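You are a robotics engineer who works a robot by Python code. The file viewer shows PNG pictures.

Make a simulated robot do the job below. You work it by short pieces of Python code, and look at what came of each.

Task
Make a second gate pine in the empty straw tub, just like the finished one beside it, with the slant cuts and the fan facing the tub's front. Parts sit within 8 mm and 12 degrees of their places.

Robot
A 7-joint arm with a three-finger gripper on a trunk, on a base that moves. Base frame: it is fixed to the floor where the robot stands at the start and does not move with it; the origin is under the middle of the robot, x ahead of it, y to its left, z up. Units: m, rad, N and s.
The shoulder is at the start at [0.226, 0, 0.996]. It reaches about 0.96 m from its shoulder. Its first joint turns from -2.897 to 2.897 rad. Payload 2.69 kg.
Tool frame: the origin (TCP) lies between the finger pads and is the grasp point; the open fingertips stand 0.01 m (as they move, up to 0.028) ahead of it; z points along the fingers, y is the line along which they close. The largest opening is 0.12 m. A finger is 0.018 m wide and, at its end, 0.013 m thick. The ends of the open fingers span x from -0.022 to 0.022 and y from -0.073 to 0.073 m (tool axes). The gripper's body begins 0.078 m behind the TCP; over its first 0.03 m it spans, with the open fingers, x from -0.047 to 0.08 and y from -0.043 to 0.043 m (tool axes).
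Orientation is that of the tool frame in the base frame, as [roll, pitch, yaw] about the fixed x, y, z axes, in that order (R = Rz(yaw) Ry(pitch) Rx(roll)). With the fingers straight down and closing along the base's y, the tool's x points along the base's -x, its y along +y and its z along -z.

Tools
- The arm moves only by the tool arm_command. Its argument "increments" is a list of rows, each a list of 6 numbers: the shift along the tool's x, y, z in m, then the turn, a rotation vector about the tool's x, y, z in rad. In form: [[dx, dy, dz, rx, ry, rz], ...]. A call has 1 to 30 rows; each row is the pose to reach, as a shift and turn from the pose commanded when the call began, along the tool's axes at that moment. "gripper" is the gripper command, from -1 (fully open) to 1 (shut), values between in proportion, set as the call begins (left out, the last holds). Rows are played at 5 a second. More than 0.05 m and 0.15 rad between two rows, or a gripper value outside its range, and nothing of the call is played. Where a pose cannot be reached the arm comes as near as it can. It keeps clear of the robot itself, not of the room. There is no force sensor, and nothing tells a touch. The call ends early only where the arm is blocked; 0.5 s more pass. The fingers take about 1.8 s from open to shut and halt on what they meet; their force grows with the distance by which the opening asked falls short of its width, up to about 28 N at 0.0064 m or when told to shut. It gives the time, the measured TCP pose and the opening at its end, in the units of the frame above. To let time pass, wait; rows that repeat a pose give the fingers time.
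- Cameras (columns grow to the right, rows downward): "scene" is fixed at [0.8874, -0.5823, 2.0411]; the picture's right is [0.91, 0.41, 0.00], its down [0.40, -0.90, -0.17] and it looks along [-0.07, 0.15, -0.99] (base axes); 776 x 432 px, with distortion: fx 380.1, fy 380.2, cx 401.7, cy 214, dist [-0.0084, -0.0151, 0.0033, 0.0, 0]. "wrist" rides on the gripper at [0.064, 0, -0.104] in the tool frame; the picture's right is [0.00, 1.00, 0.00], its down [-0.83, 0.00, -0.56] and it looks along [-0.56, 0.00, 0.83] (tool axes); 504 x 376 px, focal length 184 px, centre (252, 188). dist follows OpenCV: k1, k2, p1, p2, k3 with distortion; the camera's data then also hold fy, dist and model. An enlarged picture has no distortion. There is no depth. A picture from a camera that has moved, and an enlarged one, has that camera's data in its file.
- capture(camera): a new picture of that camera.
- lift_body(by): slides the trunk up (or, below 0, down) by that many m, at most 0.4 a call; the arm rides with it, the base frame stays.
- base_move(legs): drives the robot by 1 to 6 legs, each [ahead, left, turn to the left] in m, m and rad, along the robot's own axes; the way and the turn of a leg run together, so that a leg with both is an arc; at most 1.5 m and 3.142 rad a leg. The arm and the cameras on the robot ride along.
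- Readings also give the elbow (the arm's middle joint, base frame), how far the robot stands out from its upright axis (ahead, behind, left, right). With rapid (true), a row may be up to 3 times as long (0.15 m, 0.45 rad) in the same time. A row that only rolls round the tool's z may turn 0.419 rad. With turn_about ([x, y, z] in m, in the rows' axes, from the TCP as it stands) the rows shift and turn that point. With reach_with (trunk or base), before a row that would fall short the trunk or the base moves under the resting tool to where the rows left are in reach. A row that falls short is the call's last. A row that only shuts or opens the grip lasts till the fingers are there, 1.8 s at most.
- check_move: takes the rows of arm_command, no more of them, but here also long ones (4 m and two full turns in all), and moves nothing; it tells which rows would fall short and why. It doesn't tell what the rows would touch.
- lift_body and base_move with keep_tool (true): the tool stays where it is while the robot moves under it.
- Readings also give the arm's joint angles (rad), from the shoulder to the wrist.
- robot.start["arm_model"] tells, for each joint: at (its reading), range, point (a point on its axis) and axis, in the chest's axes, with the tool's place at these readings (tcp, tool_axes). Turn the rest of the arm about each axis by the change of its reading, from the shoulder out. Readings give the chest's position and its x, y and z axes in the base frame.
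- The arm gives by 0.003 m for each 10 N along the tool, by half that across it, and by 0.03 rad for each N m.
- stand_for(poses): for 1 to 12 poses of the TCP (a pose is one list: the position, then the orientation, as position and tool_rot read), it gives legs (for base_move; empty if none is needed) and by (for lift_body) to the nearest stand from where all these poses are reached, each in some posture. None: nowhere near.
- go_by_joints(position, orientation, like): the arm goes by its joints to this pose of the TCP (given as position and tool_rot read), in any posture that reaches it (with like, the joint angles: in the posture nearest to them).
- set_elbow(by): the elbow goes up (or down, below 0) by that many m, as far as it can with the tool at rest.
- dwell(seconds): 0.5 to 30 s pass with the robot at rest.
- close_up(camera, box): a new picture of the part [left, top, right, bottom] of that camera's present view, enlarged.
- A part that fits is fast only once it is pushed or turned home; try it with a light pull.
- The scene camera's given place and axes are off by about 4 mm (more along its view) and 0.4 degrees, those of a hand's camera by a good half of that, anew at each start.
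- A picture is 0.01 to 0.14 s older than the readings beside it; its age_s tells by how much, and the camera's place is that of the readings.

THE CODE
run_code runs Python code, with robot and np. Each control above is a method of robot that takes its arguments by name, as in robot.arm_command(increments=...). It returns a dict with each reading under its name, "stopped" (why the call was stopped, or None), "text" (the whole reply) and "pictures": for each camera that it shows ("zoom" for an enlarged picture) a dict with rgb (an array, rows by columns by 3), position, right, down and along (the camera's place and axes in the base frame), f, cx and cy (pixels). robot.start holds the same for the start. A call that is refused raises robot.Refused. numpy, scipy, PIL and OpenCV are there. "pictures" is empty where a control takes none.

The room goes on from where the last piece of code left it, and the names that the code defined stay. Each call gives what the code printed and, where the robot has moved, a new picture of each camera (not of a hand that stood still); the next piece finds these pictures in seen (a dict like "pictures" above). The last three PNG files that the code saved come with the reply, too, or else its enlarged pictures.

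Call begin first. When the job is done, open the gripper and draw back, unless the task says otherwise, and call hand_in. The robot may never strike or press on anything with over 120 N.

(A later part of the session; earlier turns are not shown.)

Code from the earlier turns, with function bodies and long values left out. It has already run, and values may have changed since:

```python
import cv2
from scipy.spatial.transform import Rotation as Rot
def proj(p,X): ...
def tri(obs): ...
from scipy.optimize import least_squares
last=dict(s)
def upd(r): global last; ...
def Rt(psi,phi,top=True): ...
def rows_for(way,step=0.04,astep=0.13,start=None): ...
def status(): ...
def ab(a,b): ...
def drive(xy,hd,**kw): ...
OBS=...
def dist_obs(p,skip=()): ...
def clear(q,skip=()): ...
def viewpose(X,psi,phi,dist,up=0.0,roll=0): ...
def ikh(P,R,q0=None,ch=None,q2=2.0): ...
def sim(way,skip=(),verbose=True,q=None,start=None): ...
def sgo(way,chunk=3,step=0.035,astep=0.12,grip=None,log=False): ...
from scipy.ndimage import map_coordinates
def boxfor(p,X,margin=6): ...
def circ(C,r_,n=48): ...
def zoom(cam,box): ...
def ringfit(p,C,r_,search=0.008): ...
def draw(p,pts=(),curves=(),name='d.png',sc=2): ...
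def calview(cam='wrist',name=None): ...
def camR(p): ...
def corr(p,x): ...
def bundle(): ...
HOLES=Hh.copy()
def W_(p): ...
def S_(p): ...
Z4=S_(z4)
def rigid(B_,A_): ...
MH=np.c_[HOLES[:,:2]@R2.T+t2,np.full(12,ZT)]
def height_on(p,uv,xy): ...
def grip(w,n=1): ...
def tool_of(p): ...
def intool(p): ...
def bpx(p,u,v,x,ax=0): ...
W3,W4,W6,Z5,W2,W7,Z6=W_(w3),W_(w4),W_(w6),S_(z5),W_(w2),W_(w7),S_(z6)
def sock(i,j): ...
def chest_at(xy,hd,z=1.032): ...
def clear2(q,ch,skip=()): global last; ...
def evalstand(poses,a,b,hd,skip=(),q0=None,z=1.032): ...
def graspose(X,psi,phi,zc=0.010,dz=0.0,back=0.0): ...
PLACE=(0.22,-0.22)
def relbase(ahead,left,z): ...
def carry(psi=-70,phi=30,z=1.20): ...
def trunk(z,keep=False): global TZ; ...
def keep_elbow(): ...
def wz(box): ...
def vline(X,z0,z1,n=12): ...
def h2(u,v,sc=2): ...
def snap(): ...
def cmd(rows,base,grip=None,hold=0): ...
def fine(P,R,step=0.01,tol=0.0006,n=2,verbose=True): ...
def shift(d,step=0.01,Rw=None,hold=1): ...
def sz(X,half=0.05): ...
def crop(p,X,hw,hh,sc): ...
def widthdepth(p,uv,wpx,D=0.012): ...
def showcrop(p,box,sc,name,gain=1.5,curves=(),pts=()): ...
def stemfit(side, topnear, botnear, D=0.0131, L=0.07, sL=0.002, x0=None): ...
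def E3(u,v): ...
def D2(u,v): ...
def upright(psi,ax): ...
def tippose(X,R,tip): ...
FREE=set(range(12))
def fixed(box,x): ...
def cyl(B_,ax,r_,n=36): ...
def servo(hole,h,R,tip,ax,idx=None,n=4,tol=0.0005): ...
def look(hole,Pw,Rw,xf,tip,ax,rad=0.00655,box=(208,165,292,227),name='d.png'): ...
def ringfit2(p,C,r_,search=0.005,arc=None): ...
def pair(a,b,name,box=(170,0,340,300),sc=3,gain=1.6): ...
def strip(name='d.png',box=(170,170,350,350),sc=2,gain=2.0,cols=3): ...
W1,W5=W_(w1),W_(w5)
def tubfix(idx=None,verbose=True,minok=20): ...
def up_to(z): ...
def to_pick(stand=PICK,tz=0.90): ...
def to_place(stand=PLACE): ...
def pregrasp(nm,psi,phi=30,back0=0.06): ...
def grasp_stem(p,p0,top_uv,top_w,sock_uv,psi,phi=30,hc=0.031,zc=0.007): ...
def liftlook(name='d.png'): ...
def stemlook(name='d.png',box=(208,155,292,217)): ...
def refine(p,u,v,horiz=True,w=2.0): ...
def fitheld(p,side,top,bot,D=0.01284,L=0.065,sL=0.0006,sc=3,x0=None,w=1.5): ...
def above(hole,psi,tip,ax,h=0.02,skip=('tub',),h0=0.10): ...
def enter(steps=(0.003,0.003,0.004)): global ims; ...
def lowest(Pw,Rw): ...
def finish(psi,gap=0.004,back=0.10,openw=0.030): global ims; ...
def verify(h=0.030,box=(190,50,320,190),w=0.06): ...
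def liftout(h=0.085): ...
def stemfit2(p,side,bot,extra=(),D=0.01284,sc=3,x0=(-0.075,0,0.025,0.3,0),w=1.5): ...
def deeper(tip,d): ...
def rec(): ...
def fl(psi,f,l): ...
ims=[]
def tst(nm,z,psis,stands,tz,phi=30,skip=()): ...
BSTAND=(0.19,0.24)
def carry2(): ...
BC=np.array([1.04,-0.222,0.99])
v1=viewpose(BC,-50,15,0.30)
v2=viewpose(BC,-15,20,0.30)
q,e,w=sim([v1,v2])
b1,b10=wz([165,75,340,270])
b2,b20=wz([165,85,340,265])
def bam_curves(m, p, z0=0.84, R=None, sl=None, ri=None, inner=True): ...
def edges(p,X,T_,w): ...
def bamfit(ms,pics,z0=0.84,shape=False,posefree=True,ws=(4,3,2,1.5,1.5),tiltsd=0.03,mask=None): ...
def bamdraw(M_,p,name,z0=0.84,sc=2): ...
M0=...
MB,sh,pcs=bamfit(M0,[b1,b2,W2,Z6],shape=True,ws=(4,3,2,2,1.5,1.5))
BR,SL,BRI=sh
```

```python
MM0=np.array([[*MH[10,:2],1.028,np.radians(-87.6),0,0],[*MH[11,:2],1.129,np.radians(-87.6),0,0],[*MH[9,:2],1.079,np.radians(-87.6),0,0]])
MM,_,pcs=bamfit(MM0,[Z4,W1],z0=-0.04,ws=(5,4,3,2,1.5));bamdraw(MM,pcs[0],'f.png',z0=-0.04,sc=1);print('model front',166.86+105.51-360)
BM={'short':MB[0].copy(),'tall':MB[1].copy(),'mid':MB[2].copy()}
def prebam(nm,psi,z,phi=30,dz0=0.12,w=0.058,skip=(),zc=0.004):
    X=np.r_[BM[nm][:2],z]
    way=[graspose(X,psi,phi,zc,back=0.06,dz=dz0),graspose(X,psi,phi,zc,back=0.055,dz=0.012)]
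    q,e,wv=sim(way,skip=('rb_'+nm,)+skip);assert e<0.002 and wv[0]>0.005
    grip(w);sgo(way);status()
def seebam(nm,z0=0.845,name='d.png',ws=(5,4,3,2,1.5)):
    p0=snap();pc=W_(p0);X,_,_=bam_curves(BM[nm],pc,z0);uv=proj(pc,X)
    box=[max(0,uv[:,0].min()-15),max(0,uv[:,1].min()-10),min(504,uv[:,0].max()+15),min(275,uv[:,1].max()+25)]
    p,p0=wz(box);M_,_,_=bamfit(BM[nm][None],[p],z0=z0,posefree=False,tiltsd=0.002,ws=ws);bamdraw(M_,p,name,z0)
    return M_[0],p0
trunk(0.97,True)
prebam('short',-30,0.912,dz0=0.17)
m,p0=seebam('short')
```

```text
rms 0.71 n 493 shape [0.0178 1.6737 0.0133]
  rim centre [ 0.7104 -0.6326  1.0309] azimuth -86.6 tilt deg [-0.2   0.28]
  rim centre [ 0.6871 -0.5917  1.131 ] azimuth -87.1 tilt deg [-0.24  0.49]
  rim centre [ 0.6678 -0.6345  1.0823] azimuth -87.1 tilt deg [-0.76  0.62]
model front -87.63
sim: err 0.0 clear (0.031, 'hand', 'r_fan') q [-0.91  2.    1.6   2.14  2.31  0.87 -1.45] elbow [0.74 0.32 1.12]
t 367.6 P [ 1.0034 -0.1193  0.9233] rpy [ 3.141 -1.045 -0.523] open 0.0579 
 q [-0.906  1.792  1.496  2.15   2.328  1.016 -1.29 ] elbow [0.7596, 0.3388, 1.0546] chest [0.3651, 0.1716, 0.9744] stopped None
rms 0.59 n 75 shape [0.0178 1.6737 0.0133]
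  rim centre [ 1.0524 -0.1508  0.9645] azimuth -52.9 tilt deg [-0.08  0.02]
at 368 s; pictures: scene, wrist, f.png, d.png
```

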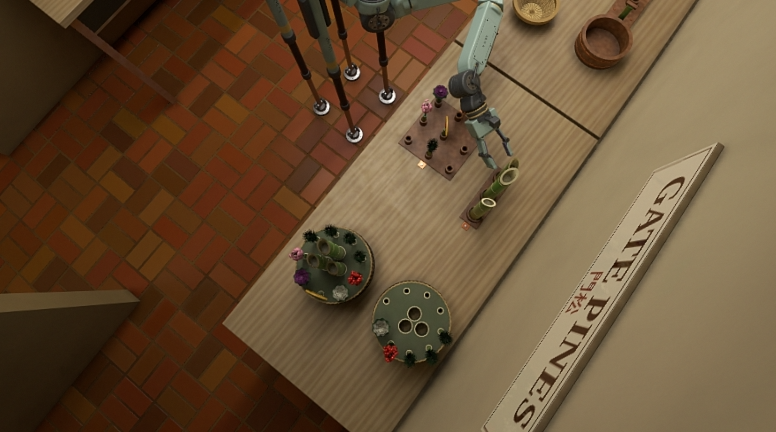

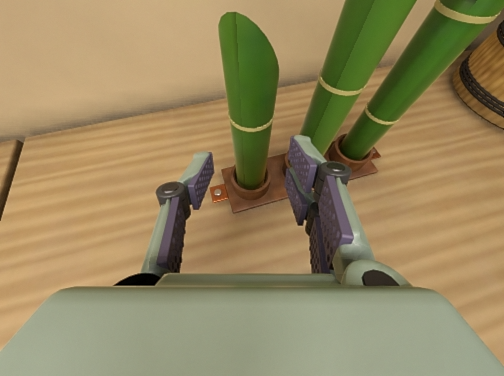

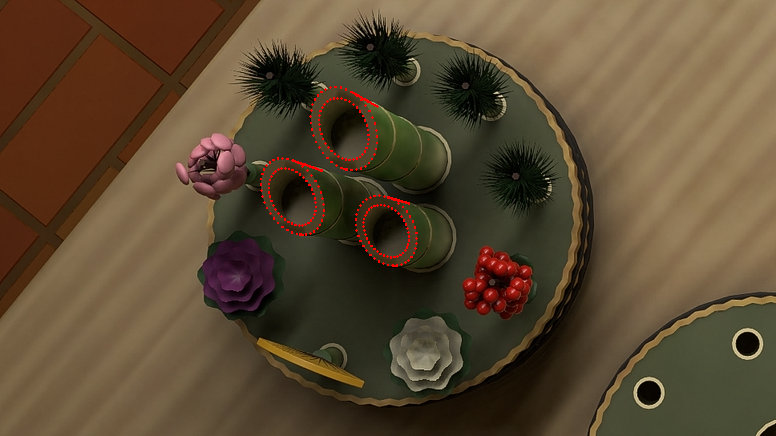

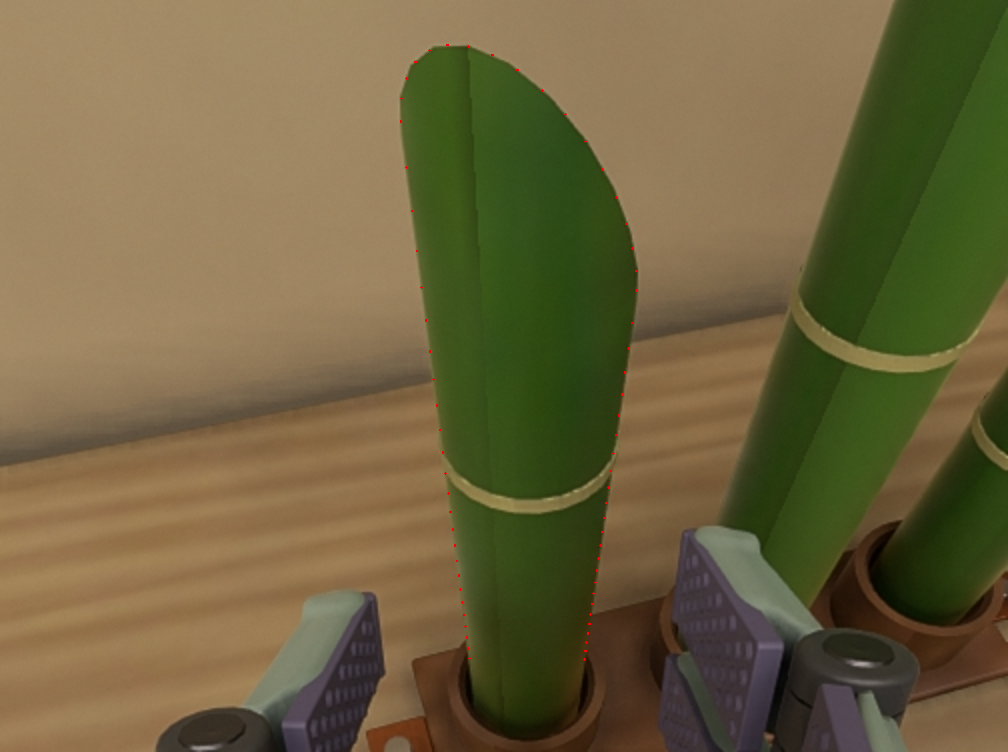

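```python
def graspbam(m,p0,psi,z,phi=30,zc=0.004):
    base=tool_of(p0);PG=graspose(np.r_[m[:2],z],psi,phi,zc)
    cmd(rows_for([PG],0.012,0.05,base),base,hold=1)
    grip(0.041);grip(0.028);upd(robot.dwell(seconds=0.5));print('opening',last['opening'])
    return PG
def turn(PG,C,deg,dz=0.0,n=None):
    n=n or int(np.ceil(abs(deg)/4.0));rows=[]
    for i in range(1,n+1):
        Rz=Rot.from_euler('z',np.radians(deg*i/n)).as_matrix();rows.append((C+Rz@(PG[0]-C)+[0,0,dz],Rz@PG[1]))
    return rows
PG=graspbam(m,p0,-30,0.912);C=np.r_[m[:2],0.912]
shift([0,0,0.005],step=0.003)
PG1=(PG[0]+[0,0,0.005],PG[1]);rows=turn(PG1,C,-74)
q,e,w=sim(rows,skip=('rb_short',));assert e<0.002 and w[0]>0.005
keep_elbow()
cmd(rows[:10],PG1,hold=1);status();keep_elbow()
cmd(rows[10:],rows[9],hold=1);status()
p,p0=wz([170,120,335,270]);draw(p,name='d.png')
```

```text
opening 0.0349
sim: err 0.0 clear (0.053, 'hand', 'r_fan') q [-0.55  2.    2.12  1.1  -0.18  1.16  1.62] elbow [0.79 0.22 1.1 ]
t 375.5 P [ 1.0508 -0.1476  0.9193] rpy [ 3.129 -1.044 -1.183] open 0.0349 
 q [-0.892  1.716  1.529  1.696  1.178  0.567  0.276] elbow [0.7656, 0.3329, 1.0252] chest [0.3655, 0.1704, 0.9696] stopped None
t 379.0 P [ 1.0533 -0.1478  0.9177] rpy [ 3.137 -1.049 -1.811] open 0.0349 
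 q [-0.635  1.751  1.672  1.1    0.36   1.185  1.342] elbow [0.808, 0.254, 1.0314] chest [0.3657, 0.1704, 0.9698] stopped None
at 379 s; pictures: scene, wrist, d.png
```

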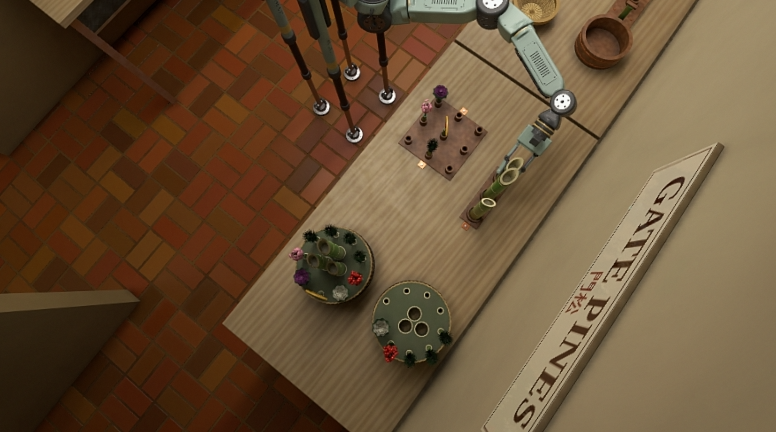

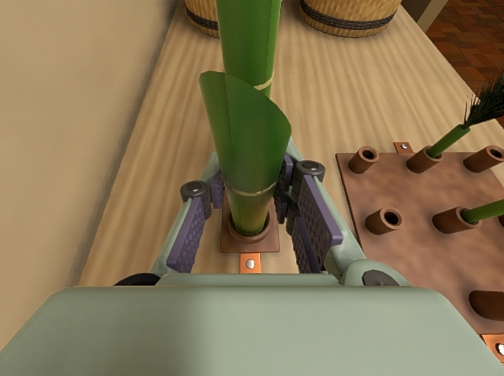

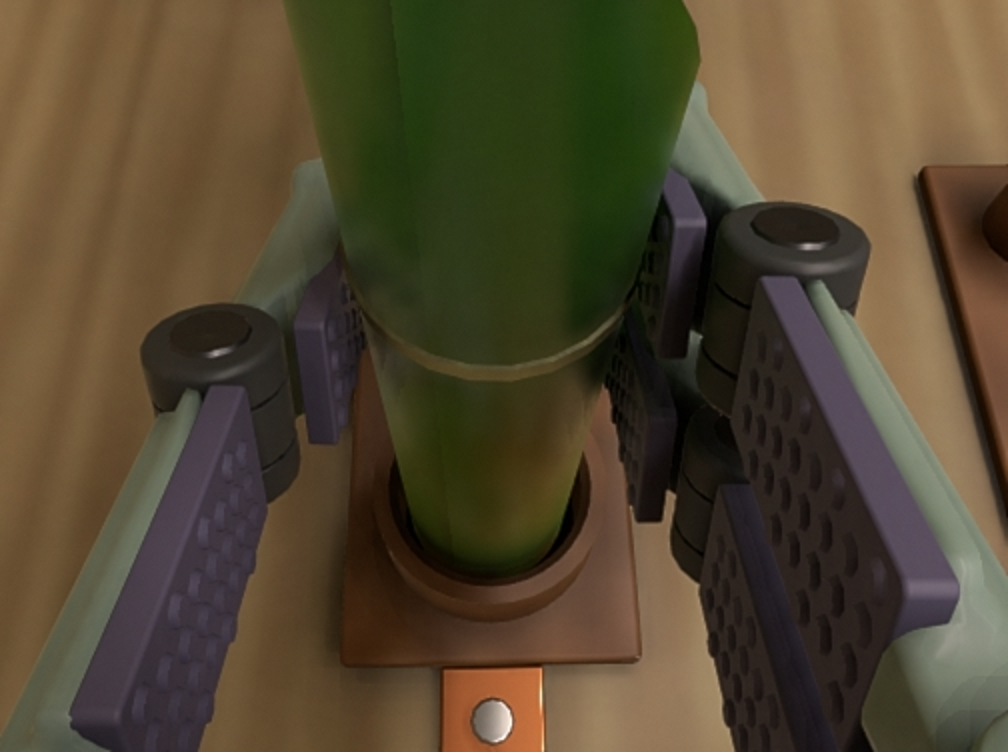

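```python
shift([0,0,-0.005],step=0.002);grip(0.042);grip(0.058);upd(robot.dwell(seconds=0.5))
shift(fl(-104,-0.06,0)+[0,0,0.01],step=0.015)
BM['short'][3]+=np.radians(-74)
m,p0=seebam('short',name='e.png');BM['short']=m.copy();BM['short'][4:]=0
X=np.r_[m[:2],0.912]
way=[graspose(X,-104,30,0.004,back=0.06,dz=0.10),graspose(X,-60,30,0.004,back=0.06,dz=0.12)]
q,e,w=sim(way,skip=('rb_short',));assert e<0.002 and w[0]>0.005
sgo(way)
prebam('short',-24,0.912,dz0=0.12)
m,p0=seebam('short')
```

```text
rms 0.85 n 72 shape [0.0178 1.6737 0.0133]
  rim centre [ 1.0555 -0.1489  0.9649] azimuth -127.0 tilt deg [-0.23  0.14]
sim: err 0.0 clear (np.float64(0.122), 'fore', 'wall') q [-1.09  2.01  1.42  1.82  1.04  0.55  0.09] elbow [0.7  0.37 1.13]
sim: err 0.0 clear (0.023, 'fore', 'r_plum') q [-0.84  2.    1.59  2.14  2.31  1.02 -1.54] elbow [0.75 0.31 1.12]
t 393.7 P [ 1.004  -0.1247  0.9268] rpy [ 3.138 -1.047 -0.417] open 0.0579 
 q [-0.845  1.911  1.552  2.135  2.332  1.07  -1.47 ] elbow [0.7598, 0.3127, 1.0916] chest [0.365, 0.1705, 0.9728] stopped None
rms 0.75 n 66 shape [0.0178 1.6737 0.0133]
  rim centre [ 1.0431 -0.1445  0.9731] azimuth -125.0 tilt deg [-0.02 -0.  ]
at 394 s; pictures: scene, wrist, e.png, d.png
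```

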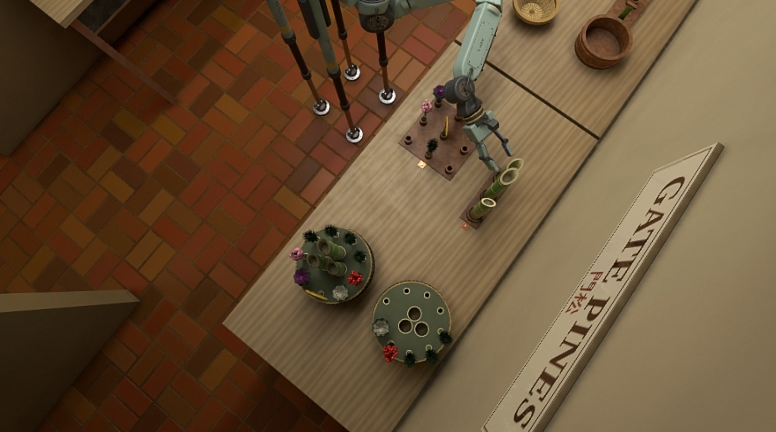

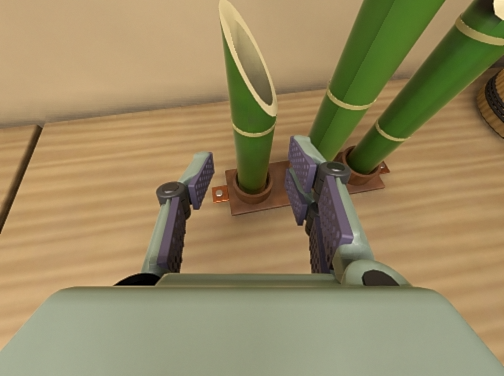

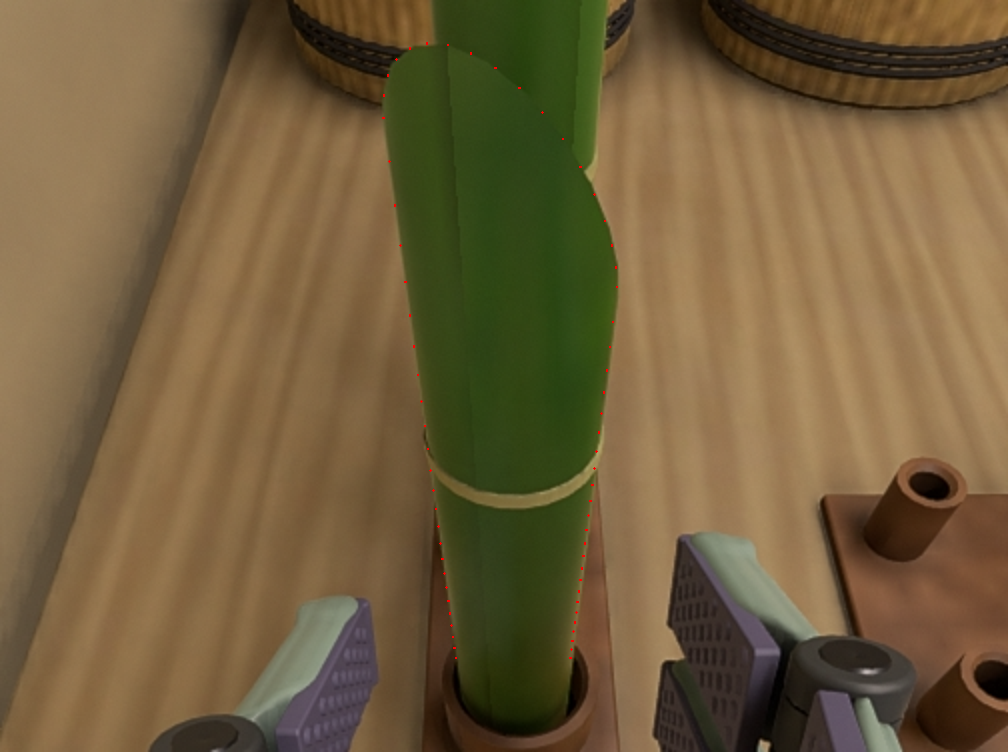

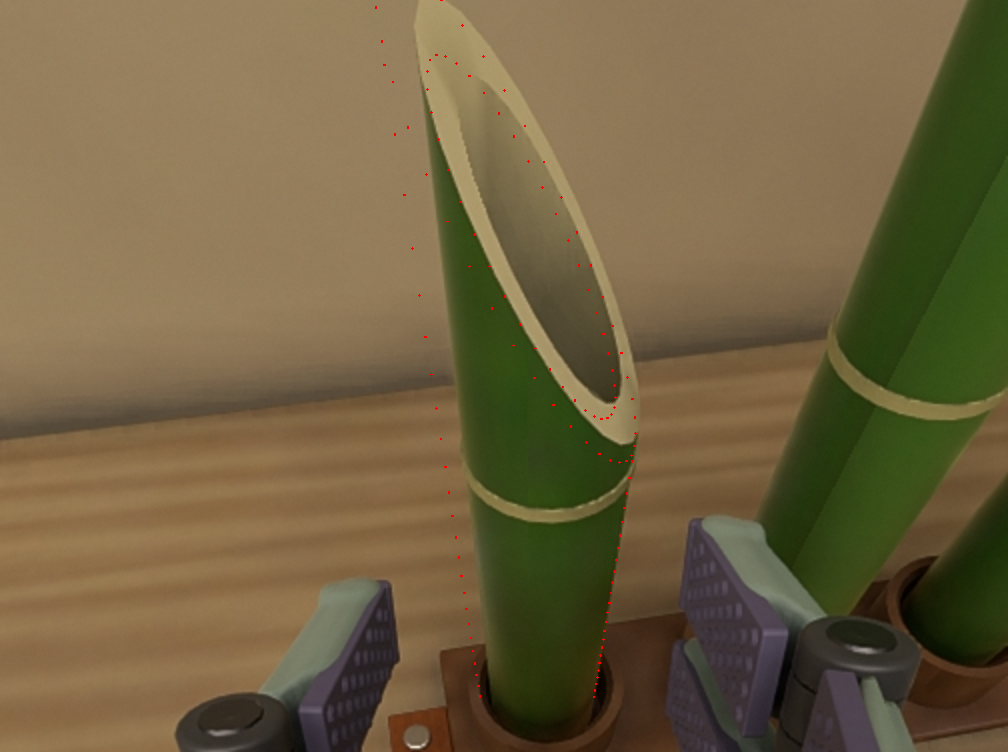

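```python
def bamscore(m,p,z0,G):
    X,T_,V=bam_curves(m,p,z0);uv=proj(p,X[V]);return np.minimum(map_coordinates(G,[uv[:,1],uv[:,0]],order=1,cval=0),1.0).sum()
def gradmap(p):
    g=cv2.GaussianBlur(np.sqrt(p['rgb'].astype(np.float32)),(0,0),1.0)
    G=np.sqrt((cv2.Sobel(g,cv2.CV_32F,1,0)**2+cv2.Sobel(g,cv2.CV_32F,0,1)**2).sum(2))/8;return cv2.GaussianBlur(np.minimum(G/0.4,1),(0,0),1.2)
def coarse(m,p,z0,rng=0.005,azs=(0,)):
    G=gradmap(p);best=(-1,None)
    for dx in np.arange(-rng,rng+1e-6,0.001):
        for dy in np.arange(-rng,rng+1e-6,0.001):
            for da in azs:
                mm=m+np.array([dx,dy,0,np.radians(da),0,0]);sc=bamscore(mm,p,z0,G)
                if sc>best[0]:best=(sc,mm)
    return best[1]
def seebam(nm,z0=0.845,name='d.png',ws=(3,2,1.5,1.5),azs=(0,)):
    p0=snap();pc=W_(p0);X,_,_=bam_curves(BM[nm],pc,z0);uv=proj(pc,X)
    box=[max(0,uv[:,0].min()-15),max(0,uv[:,1].min()-10),min(504,uv[:,0].max()+15),min(275,uv[:,1].max()+25)]
    p,p0=wz(box);M_,_,_=bamfit(coarse(BM[nm],p,z0,azs=azs)[None],[p],z0=z0,posefree=False,tiltsd=0.002,ws=ws);bamdraw(M_,p,name,z0)
    return M_[0],p0
m,p0=seebam('short')
```

```text
rms 0.66 n 131 shape [0.0178 1.6737 0.0133]
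  rim centre [ 1.0543 -0.1519  0.9658] azimuth -127.8 tilt deg [-0.06  0.12]
at 394 s; pictures: d.png
```

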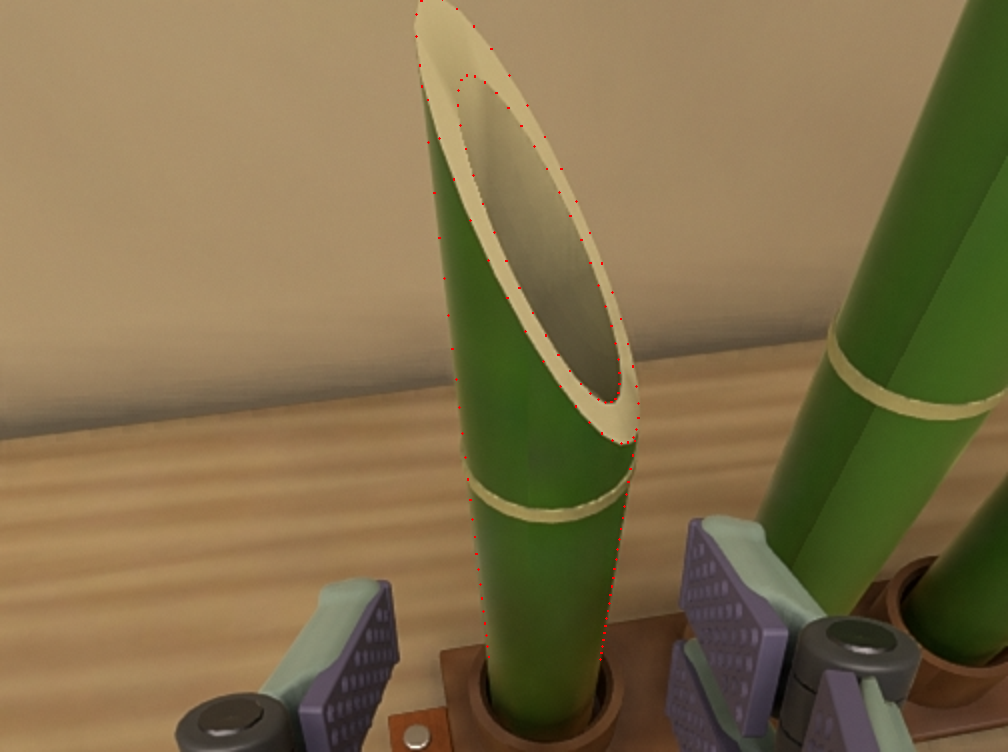

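```python
BL={'short':0.154,'mid':0.205,'tall':0.255}
PG=graspbam(m,p0,-24,0.908);mg=m.copy()
shift([0,0,0.02],step=0.007);shift([0,0,0.04],step=0.015);print(last['opening'])
def heldfit(nm,mg,PG,name='d.png',name2='e.png',box=(150,0,355,272),box2=(205,200,297,268),prior=None):
    # model in the frame in which the tool stands at PG
    def virt(p0):
        g=intool(p0);q=dict(g);q['position']=PG[0]+PG[1]@g['position']
        for k in('right','down','along'):q[k]=PG[1]@g[k]
        return q
    ps=[virt(zoom('wrist',box)),virt(zoom('wrist',box2))];L=BL[nm]
    def curves(x,p):
        X,T_,V=bam_curves(x[:6],p,-(x[6]-0.004));Rm=Rot.from_rotvec([-x[5],x[4],0]).as_matrix();Bc=x[:3]-x[6]*Rm[:,2]
        v=p['position']-Bc;a0=np.arctan2(v[1],v[0]);th=a0+np.linspace(-1.1,1.1,20)
        Xb=Bc+BR*np.c_[np.cos(th),np.sin(th),0*th]@Rm.T;Tb=0.001*np.c_[-np.sin(th),np.cos(th),0*th]@Rm.T
        Xa=np.r_[X,Xb];Va=np.r_[V,np.ones(20,bool)];loc=(Xa-PG[0])@PG[1]
        Va&=(Xa-p['position'])@p['along']>0.02
        return Xa,np.r_[T_,Tb],Va,Bc,Rm
    x=np.r_[mg,L] if prior is None else prior.copy();x0=np.r_[mg,L]
    for w in (8,6,4,3,2,2):
        obs=[]
        for p in ps:
            X,T_,V,_,_=curves(x,p);uv,n,ok=edges(p,X,T_,w if p is ps[1] else max(1.5,w/2));obs.append((p,uv,n,ok&V))
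        def f(x):
            res=[(x-x0)/np.array([0.002,0.002,0.002,0.05,0.02,0.02,0.002])]
            for p,uv,n,ok in obs:
                e=np.einsum('ij,ij->i',proj(p,curves(x,p)[0])-uv,n)[ok]/(0.25*w);res.append(np.sign(e)*np.sqrt(2*np.log1p(e*e/2)))
            return np.concatenate(res)
        o=least_squares(f,x,x_scale='jac',max_nfev=15);x=o.x
    for p,nm_ in zip(ps,(name,name2)):
        X,_,V,Bc,Rm=curves(x,p);draw(p,[],[X[V]],nm_)
    tip=PG[1].T@(Bc-PG[0]);ax=PG[1].T@Rm[:,2];cut=PG[1].T@Rm@np.array([np.cos(x[3]),np.sin(x[3]),0])
    print('change mm',((x[:3]-mg[:3])*1e3).round(1),'deg',np.degrees(x[3:6]-mg[3:6]).round(2),'L',x[6].round(4),'tip',tip,'rms',np.sqrt(np.mean(o.fun**2)).round(2))
    return tip,ax,cut,x
TIP,AX,CUT,xh=heldfit('short',mg,PG)
```

```text
opening 0.0344
0.0344
change mm [ 0.6 -1.  -0.8] deg [-0.32  0.5  -0.95] L 0.1536 tip [-0.0842 -0.0009  0.0514] rms 0.64
at 399 s; pictures: scene, wrist, d.png, e.png
```

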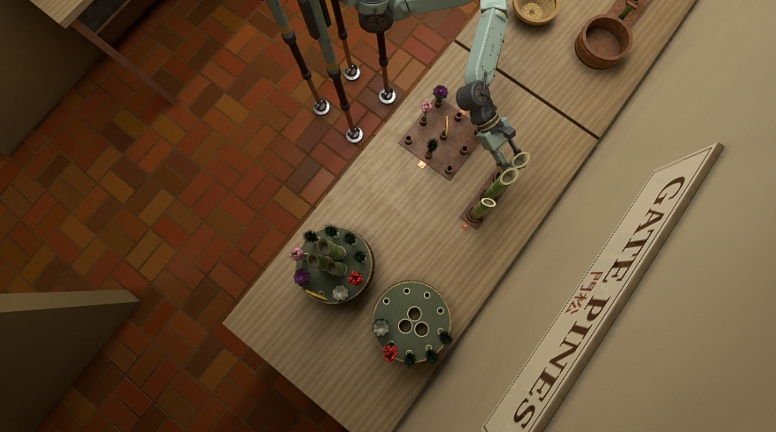

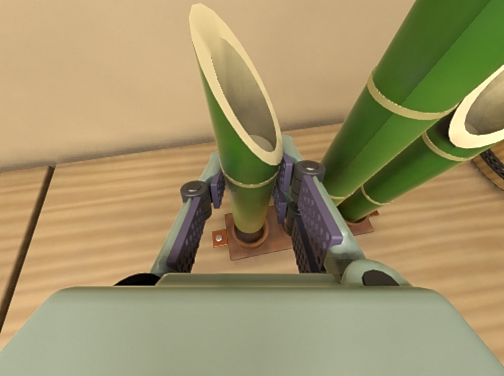

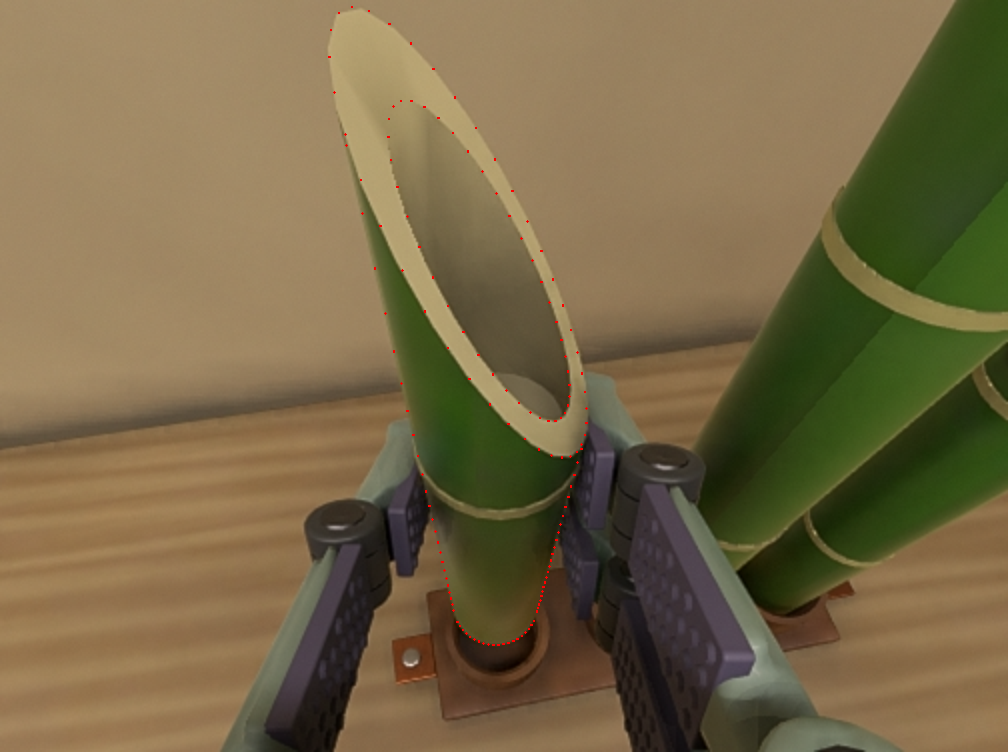

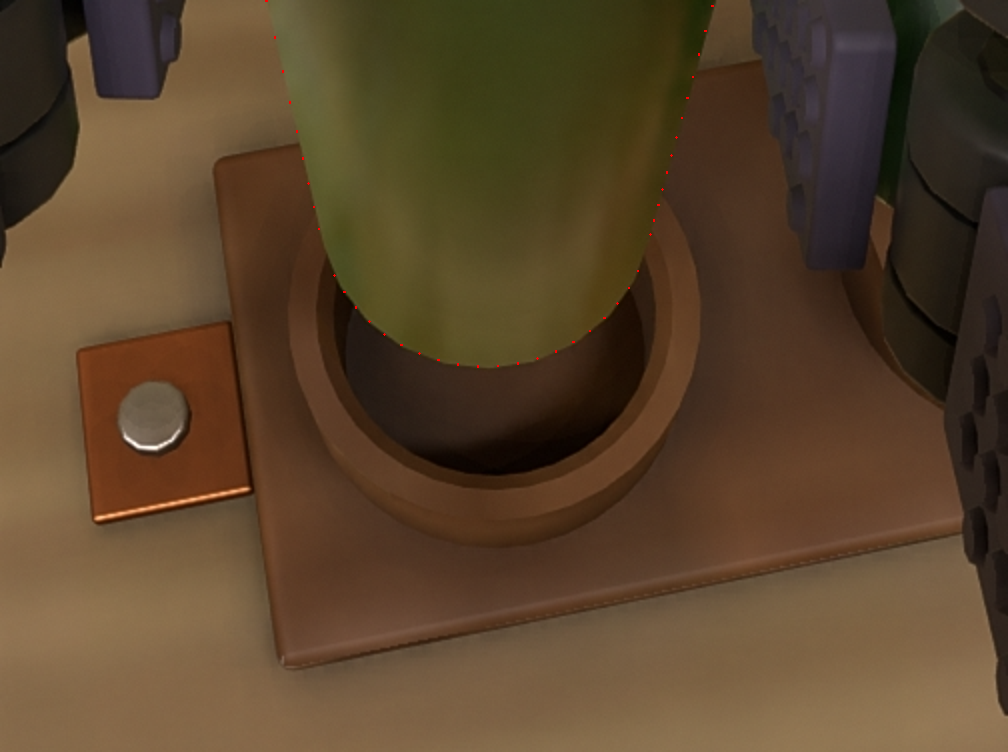

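```python
FRONT=166.9
def Rplace(ax,cut):
    a=np.radians(FRONT);c_=cut-ax*(cut@ax);c_/=np.linalg.norm(c_)
    return np.array([[np.cos(a),-np.sin(a),0],[np.sin(a),np.cos(a),0],[0,0,1]])@np.stack([c_,np.cross(ax,c_),ax],1).T
def above2(hole,R,tip,h=0.02,h0=0.10,skip=('tub',)):
    way=[tippose(HOLES[hole]+[0,0,h0],R,tip),tippose(HOLES[hole]+[0,0,h],R,tip)]
    sim(way+[tippose(HOLES[hole]+[0,0,-0.035],R,tip)],skip=skip)
    q,e,w=sim(way,skip=skip);assert e<0.002 and w[0]>0.005
    sgo(way);status()
OBS.pop('rb_short')
RP=Rplace(AX,CUT);PSI=np.degrees(np.arctan2(RP[1,2],RP[0,2]));print('psi',PSI)
up_to(1.17);trunk(1.032);sgo([carry(z=1.26)]);drive(ab(*PLACE),-13.6)
hole=10;above2(hole,RP,TIP)
Pw,Rw,xf=servo(hole,0.012,RP,TIP,AX,n=1)
Pw,Rw,xf=servo(hole,0.004,RP,TIP,AX,tol=0.0006)
look(hole,Pw,Rw,xf,TIP,AX,BR,box=(200,190,305,268))
```

```text
psi -89.34542227701702
base [0.169, -0.2527, -0.226] [ 0.2237 -0.2059] None
t 412.5 P [ 0.8917 -0.581   1.2605] rpy [ 3.138 -1.049 -1.206] open 0.0344 
 q [-0.866  1.925  0.97   1.566  1.098  1.084  0.051] elbow [0.6704, -0.1296, 1.1739] chest [0.2924, -0.2807, 1.0307] stopped None
sim: err 0.0 clear (0.049, 'hand', 't3') q [-0.55  1.99  1.94  1.41  0.02  0.63  1.29] elbow [ 0.72 -0.23  1.17]
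sim: err 0.0 clear (0.054, 'hand', 't3') q [-0.58  1.99  1.8   1.37  0.21  0.71  1.09] elbow [ 0.71 -0.22  1.17]
t 418.0 P [ 0.9545 -0.6977  1.028 ] rpy [ 3.116 -1.067 -1.538] open 0.0344 
 q [-0.592  1.885  1.663  1.353  0.44   0.749  0.956] elbow [0.7241, -0.2146, 1.1403] chest [0.2917, -0.2819, 1.0288] stopped None
rings [(10, 37, 19.58)] corr [-1.  -1.9  0.5] res 0.1  tip err mm [ 0.1 -4.2  6.5] axis [0.0015 0.0039 1.    ]
rings [(10, 30, 19.58)] corr [-0.3 -1.7  0.4] res 0.1  tip err mm [-0.1 -0.2  0. ] axis [0.0003 0.0033 1.    ]
rings [(10, 30, 19.56)] corr [-0.3 -1.7  0.4] res 0.1  tip err mm [-0.1 -0.1  8.1] axis [0.0003 0.0033 1.    ]
rings [(10, 28, 19.6)] corr [-0.6 -0.3  0.1] res 0.1  tip err mm [ 0.4 -1.   1. ] axis [-0.0001  0.0031  1.    ]
rings [(10, 26, 19.57)] corr [ 0.4 -1.1  0.2] res 0.1  tip err mm [ 0.1 -0.4 -1.1] axis [0.    0.004 1.   ]
at 420 s; pictures: scene, wrist, d.png
```

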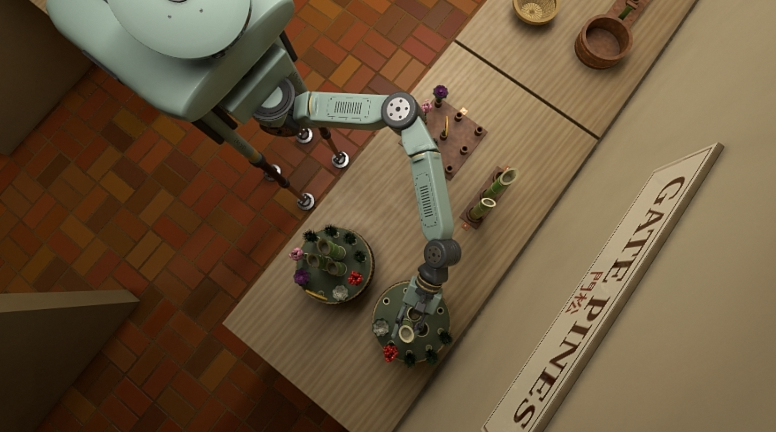

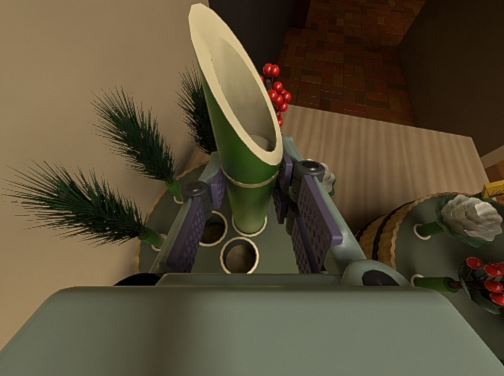

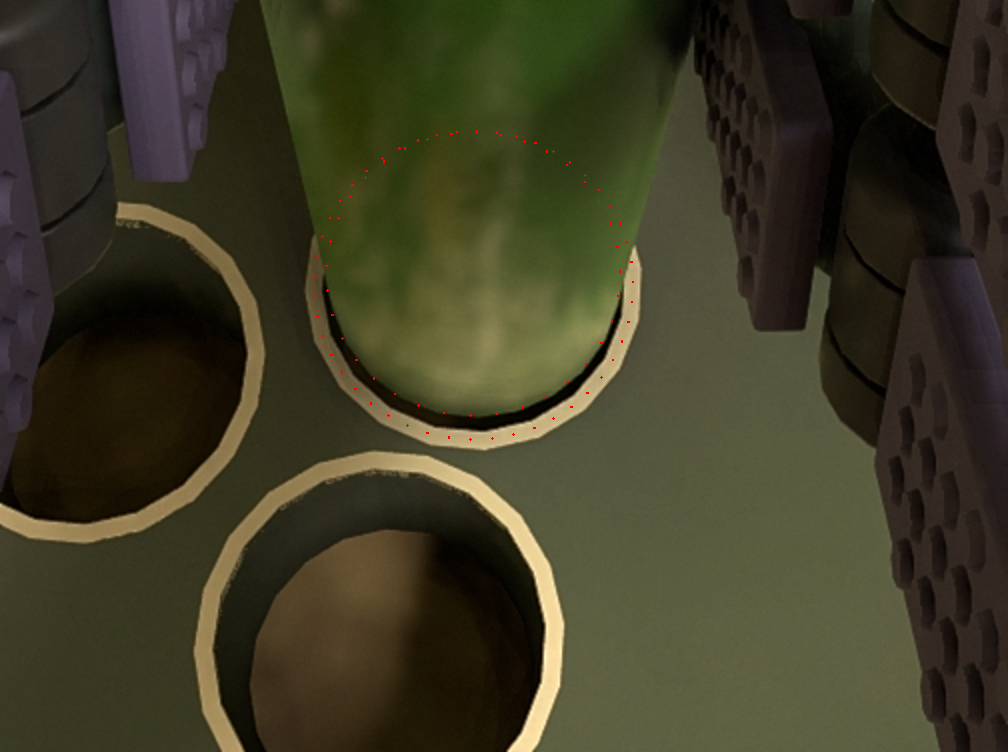

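```python
RBOX=[200,175,305,253]
def enter(steps=(0.003,0.003,0.004),box=(120,0,380,376),sc=2,gain=1.6):
    global ims
    ims=[]
    for d in steps: shift([0,0,-d],step=0.003);rec()
    strip(box=box,sc=sc,gain=gain)
enter()
```

```text
tip-hole [ 0.5  1.1 -0. ] open 0.0344
tip-hole [ 0.6  1.1 -2.9] open 0.0344
tip-hole [ 1.4  0.4 -6.4] open 0.0344
at 422 s; pictures: scene, wrist, d.png
```

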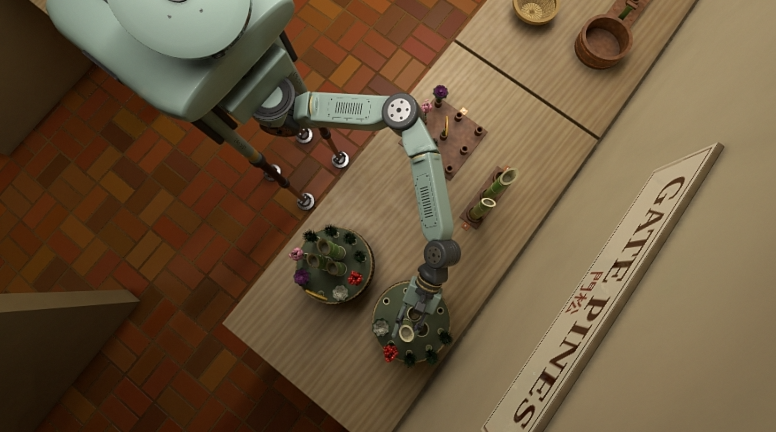

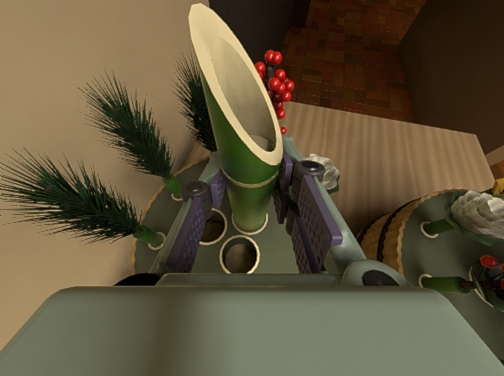

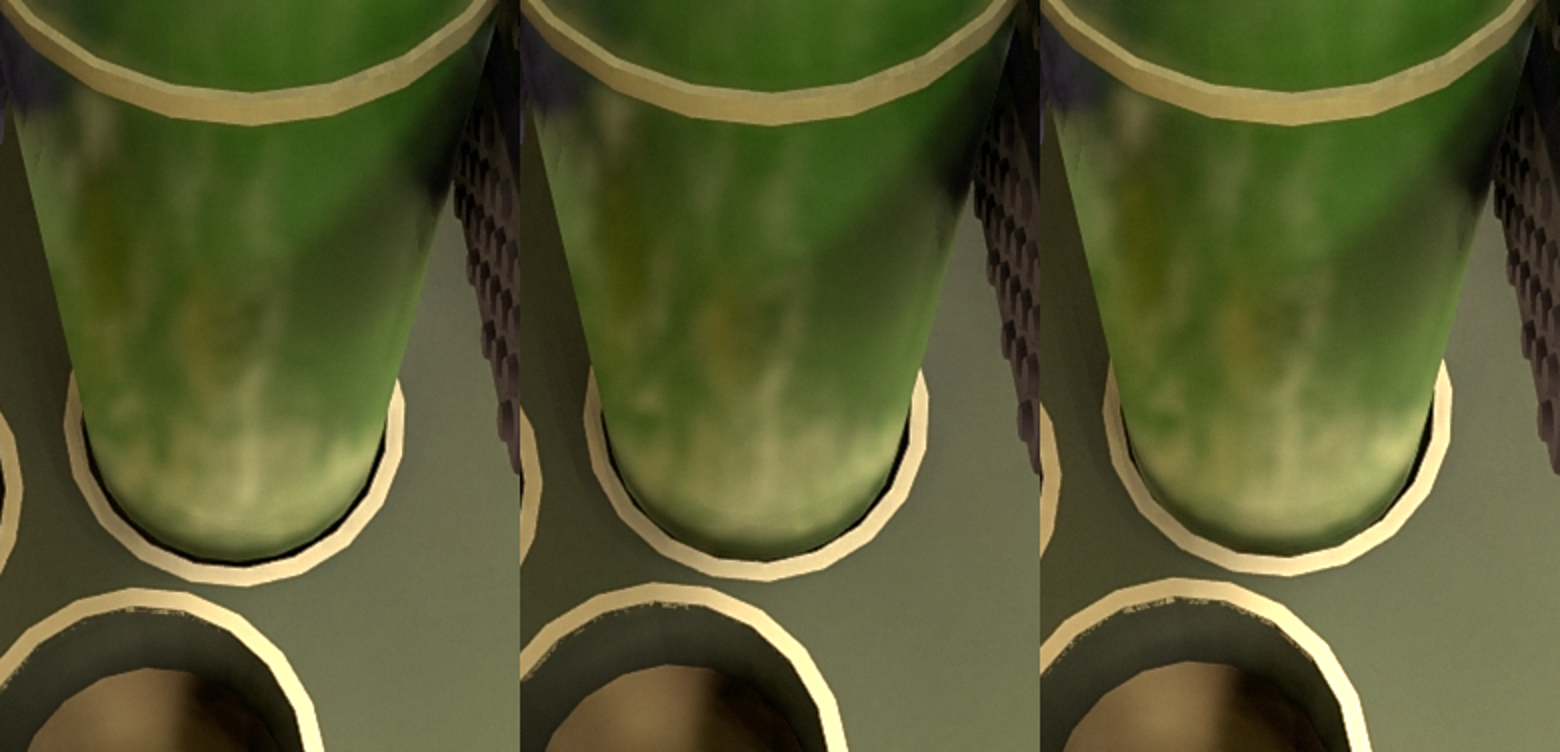

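```python
enter((0.009,0.009,0.008),sc=1)
zs=sz(HOLES[10]+[0,0,0.05]);draw(zs,name='e.png',sc=1)
```

```text
tip-hole [  1.2   0.3 -15.5] open 0.0344
tip-hole [  1.    0.4 -25.9] open 0.0344
tip-hole [  0.9   0.5 -31.4] open 0.0344
at 425 s; pictures: scene, wrist, d.png, e.png
```

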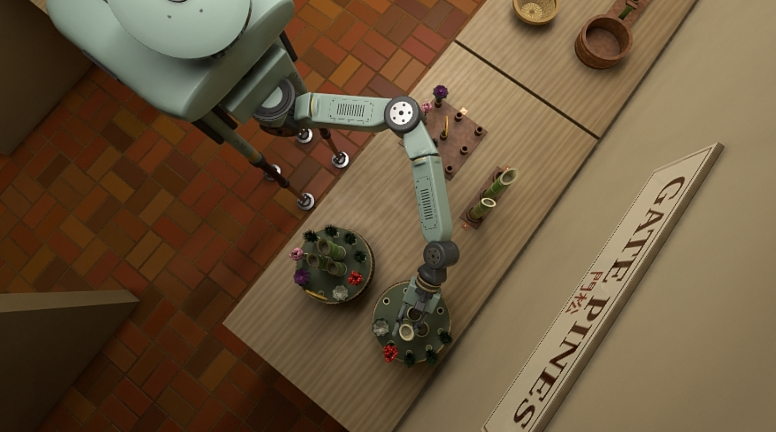

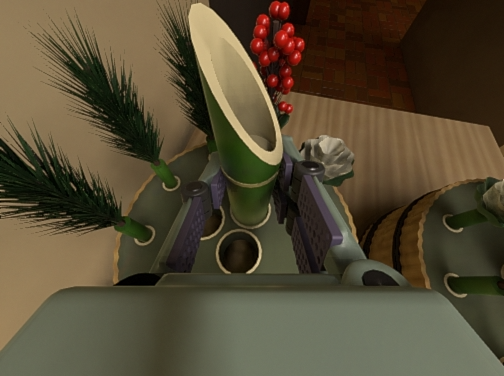

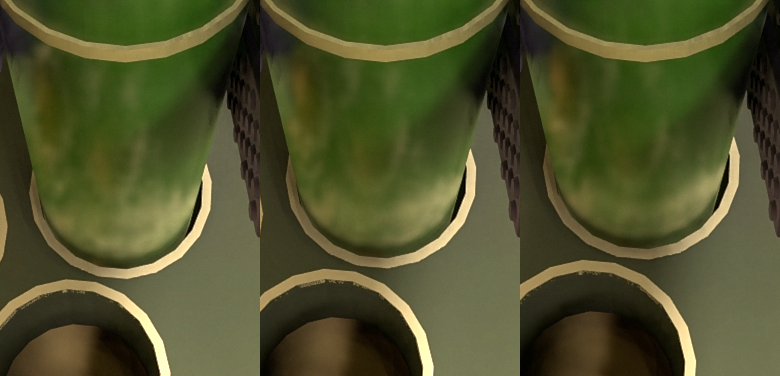

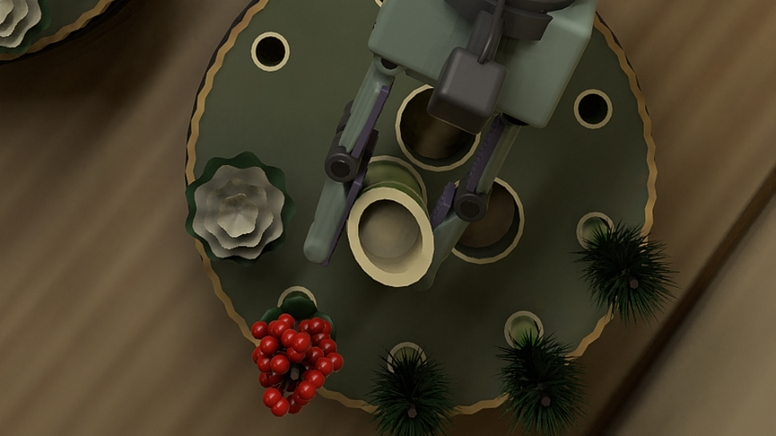

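```python
shift([0,0,-0.002]);grip(0.040);grip(0.047);upd(robot.dwell(seconds=0.5))
shift(fl(PSI,-0.045,0)+[0,0,0.008],step=0.012);shift(fl(PSI,-0.04,0)+[0,0,0.05],step=0.02);FREE.discard(10)
BM['short']=np.array([*HOLES[10,:2],1.031,np.radians(FRONT),0,0])
def checkbam(names,name='d.png',z0=0.93):
    try: Pw,Rw,xf=tubfix();print()
    except Exception as ex: print(ex);xf=np.zeros(6)
    pc=W_(snap());uv=np.concatenate([proj(pc,bam_curves(BM[n],pc,z0)[0]) for n in names])
    box=[max(0,uv[:,0].min()-15),max(0,uv[:,1].min()-10),min(504,uv[:,0].max()+15),min(275,uv[:,1].max()+25)]
    p,_=fixed(box,xf);M_,_,_=bamfit(np.array([coarse(BM[n],p,z0,0.004) for n in names]),[p],z0=z0,posefree=False,tiltsd=0.02,ws=(3,2,1.5,1.5));bamdraw(M_,p,name,z0);return M_
grip(0.07);M_=checkbam(['short']);print(HOLES[10])
```

```text
rings [(0, 72, 8.13), (1, 72, 8.18), (2, 72, 8.17), (9, 72, 19.53), (11, 65, 19.55)] corr [ 1.2 -0.6 -0.5] res 0.8
rms 0.61 n 127 shape [0.0178 1.6737 0.0133]
  rim centre [ 0.9541 -0.6981  1.0319] azimuth 167.8 tilt deg [-0.28  1.9 ]
[ 0.9536 -0.6993  0.9111]
at 430 s; pictures: scene, wrist, d.png
```

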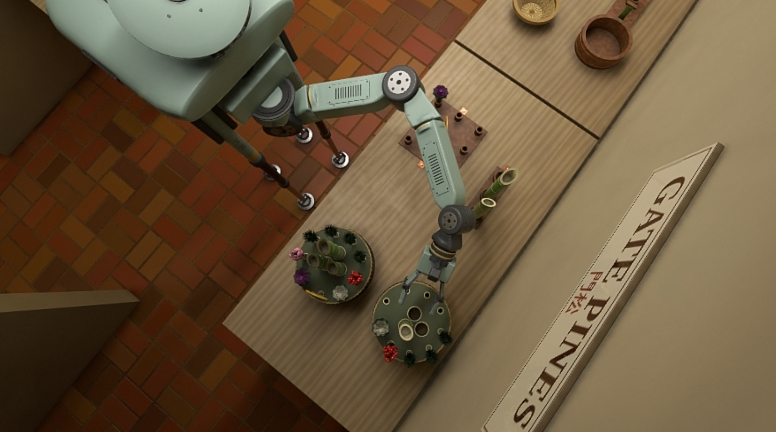

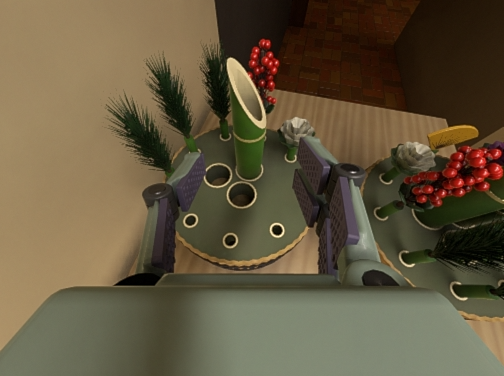

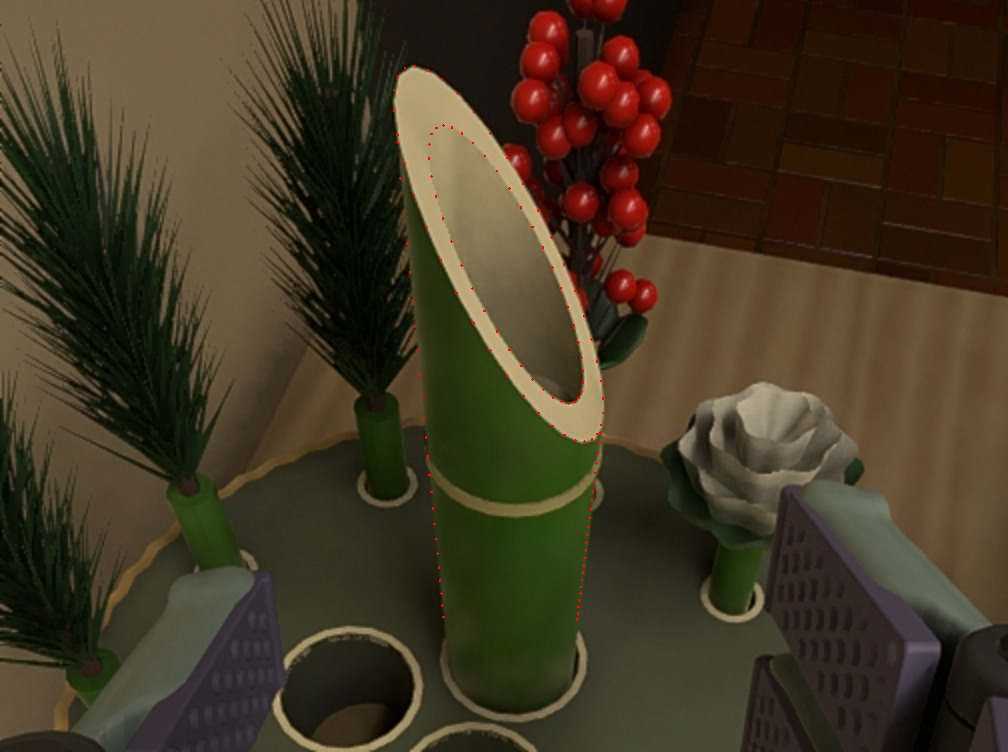

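```python
OBS['t10']=(HOLES[10,:2],0.019,1.062)
grip(0.058);up_to(1.16);sgo([carry2()]);drive(ab(*BSTAND),-13.6)
prebam('tall',-30,1.020,dz0=0.12)
m,p0=seebam('tall',z0=0.86)
```

```text
base [0.2425, 0.1949, -0.222] [0.1899 0.2465] None
t 440.5 P [ 0.8917 -0.0975  1.2399] rpy [ 3.141 -1.041 -1.047] open 0.0585 
 q [-1.019  1.848  0.817  1.932  1.316  1.129 -0.351] elbow [0.7168, 0.3697, 1.1516] chest [0.3634, 0.1659, 1.0322] stopped None
sim: err 0.0 clear (0.071, 'hand', 'r_pineMR') q [-0.71  2.    1.5   2.04  2.19  1.03 -1.39] elbow [0.77 0.27 1.18]
t 444.1 P [ 0.9834 -0.1927  1.0325] rpy [-3.14  -1.051 -0.524] open 0.0585 
 q [-0.686  1.782  1.372  2.054  2.267  1.206 -1.255] elbow [0.7918, 0.2684, 1.1162] chest [0.3645, 0.1662, 1.0323] stopped None
rms 0.55 n 133 shape [0.0178 1.6737 0.0133]
  rim centre [ 1.0375 -0.2231  1.0665] azimuth -123.3 tilt deg [-0.06  0.03]
at 444 s; pictures: scene, wrist, d.png
```

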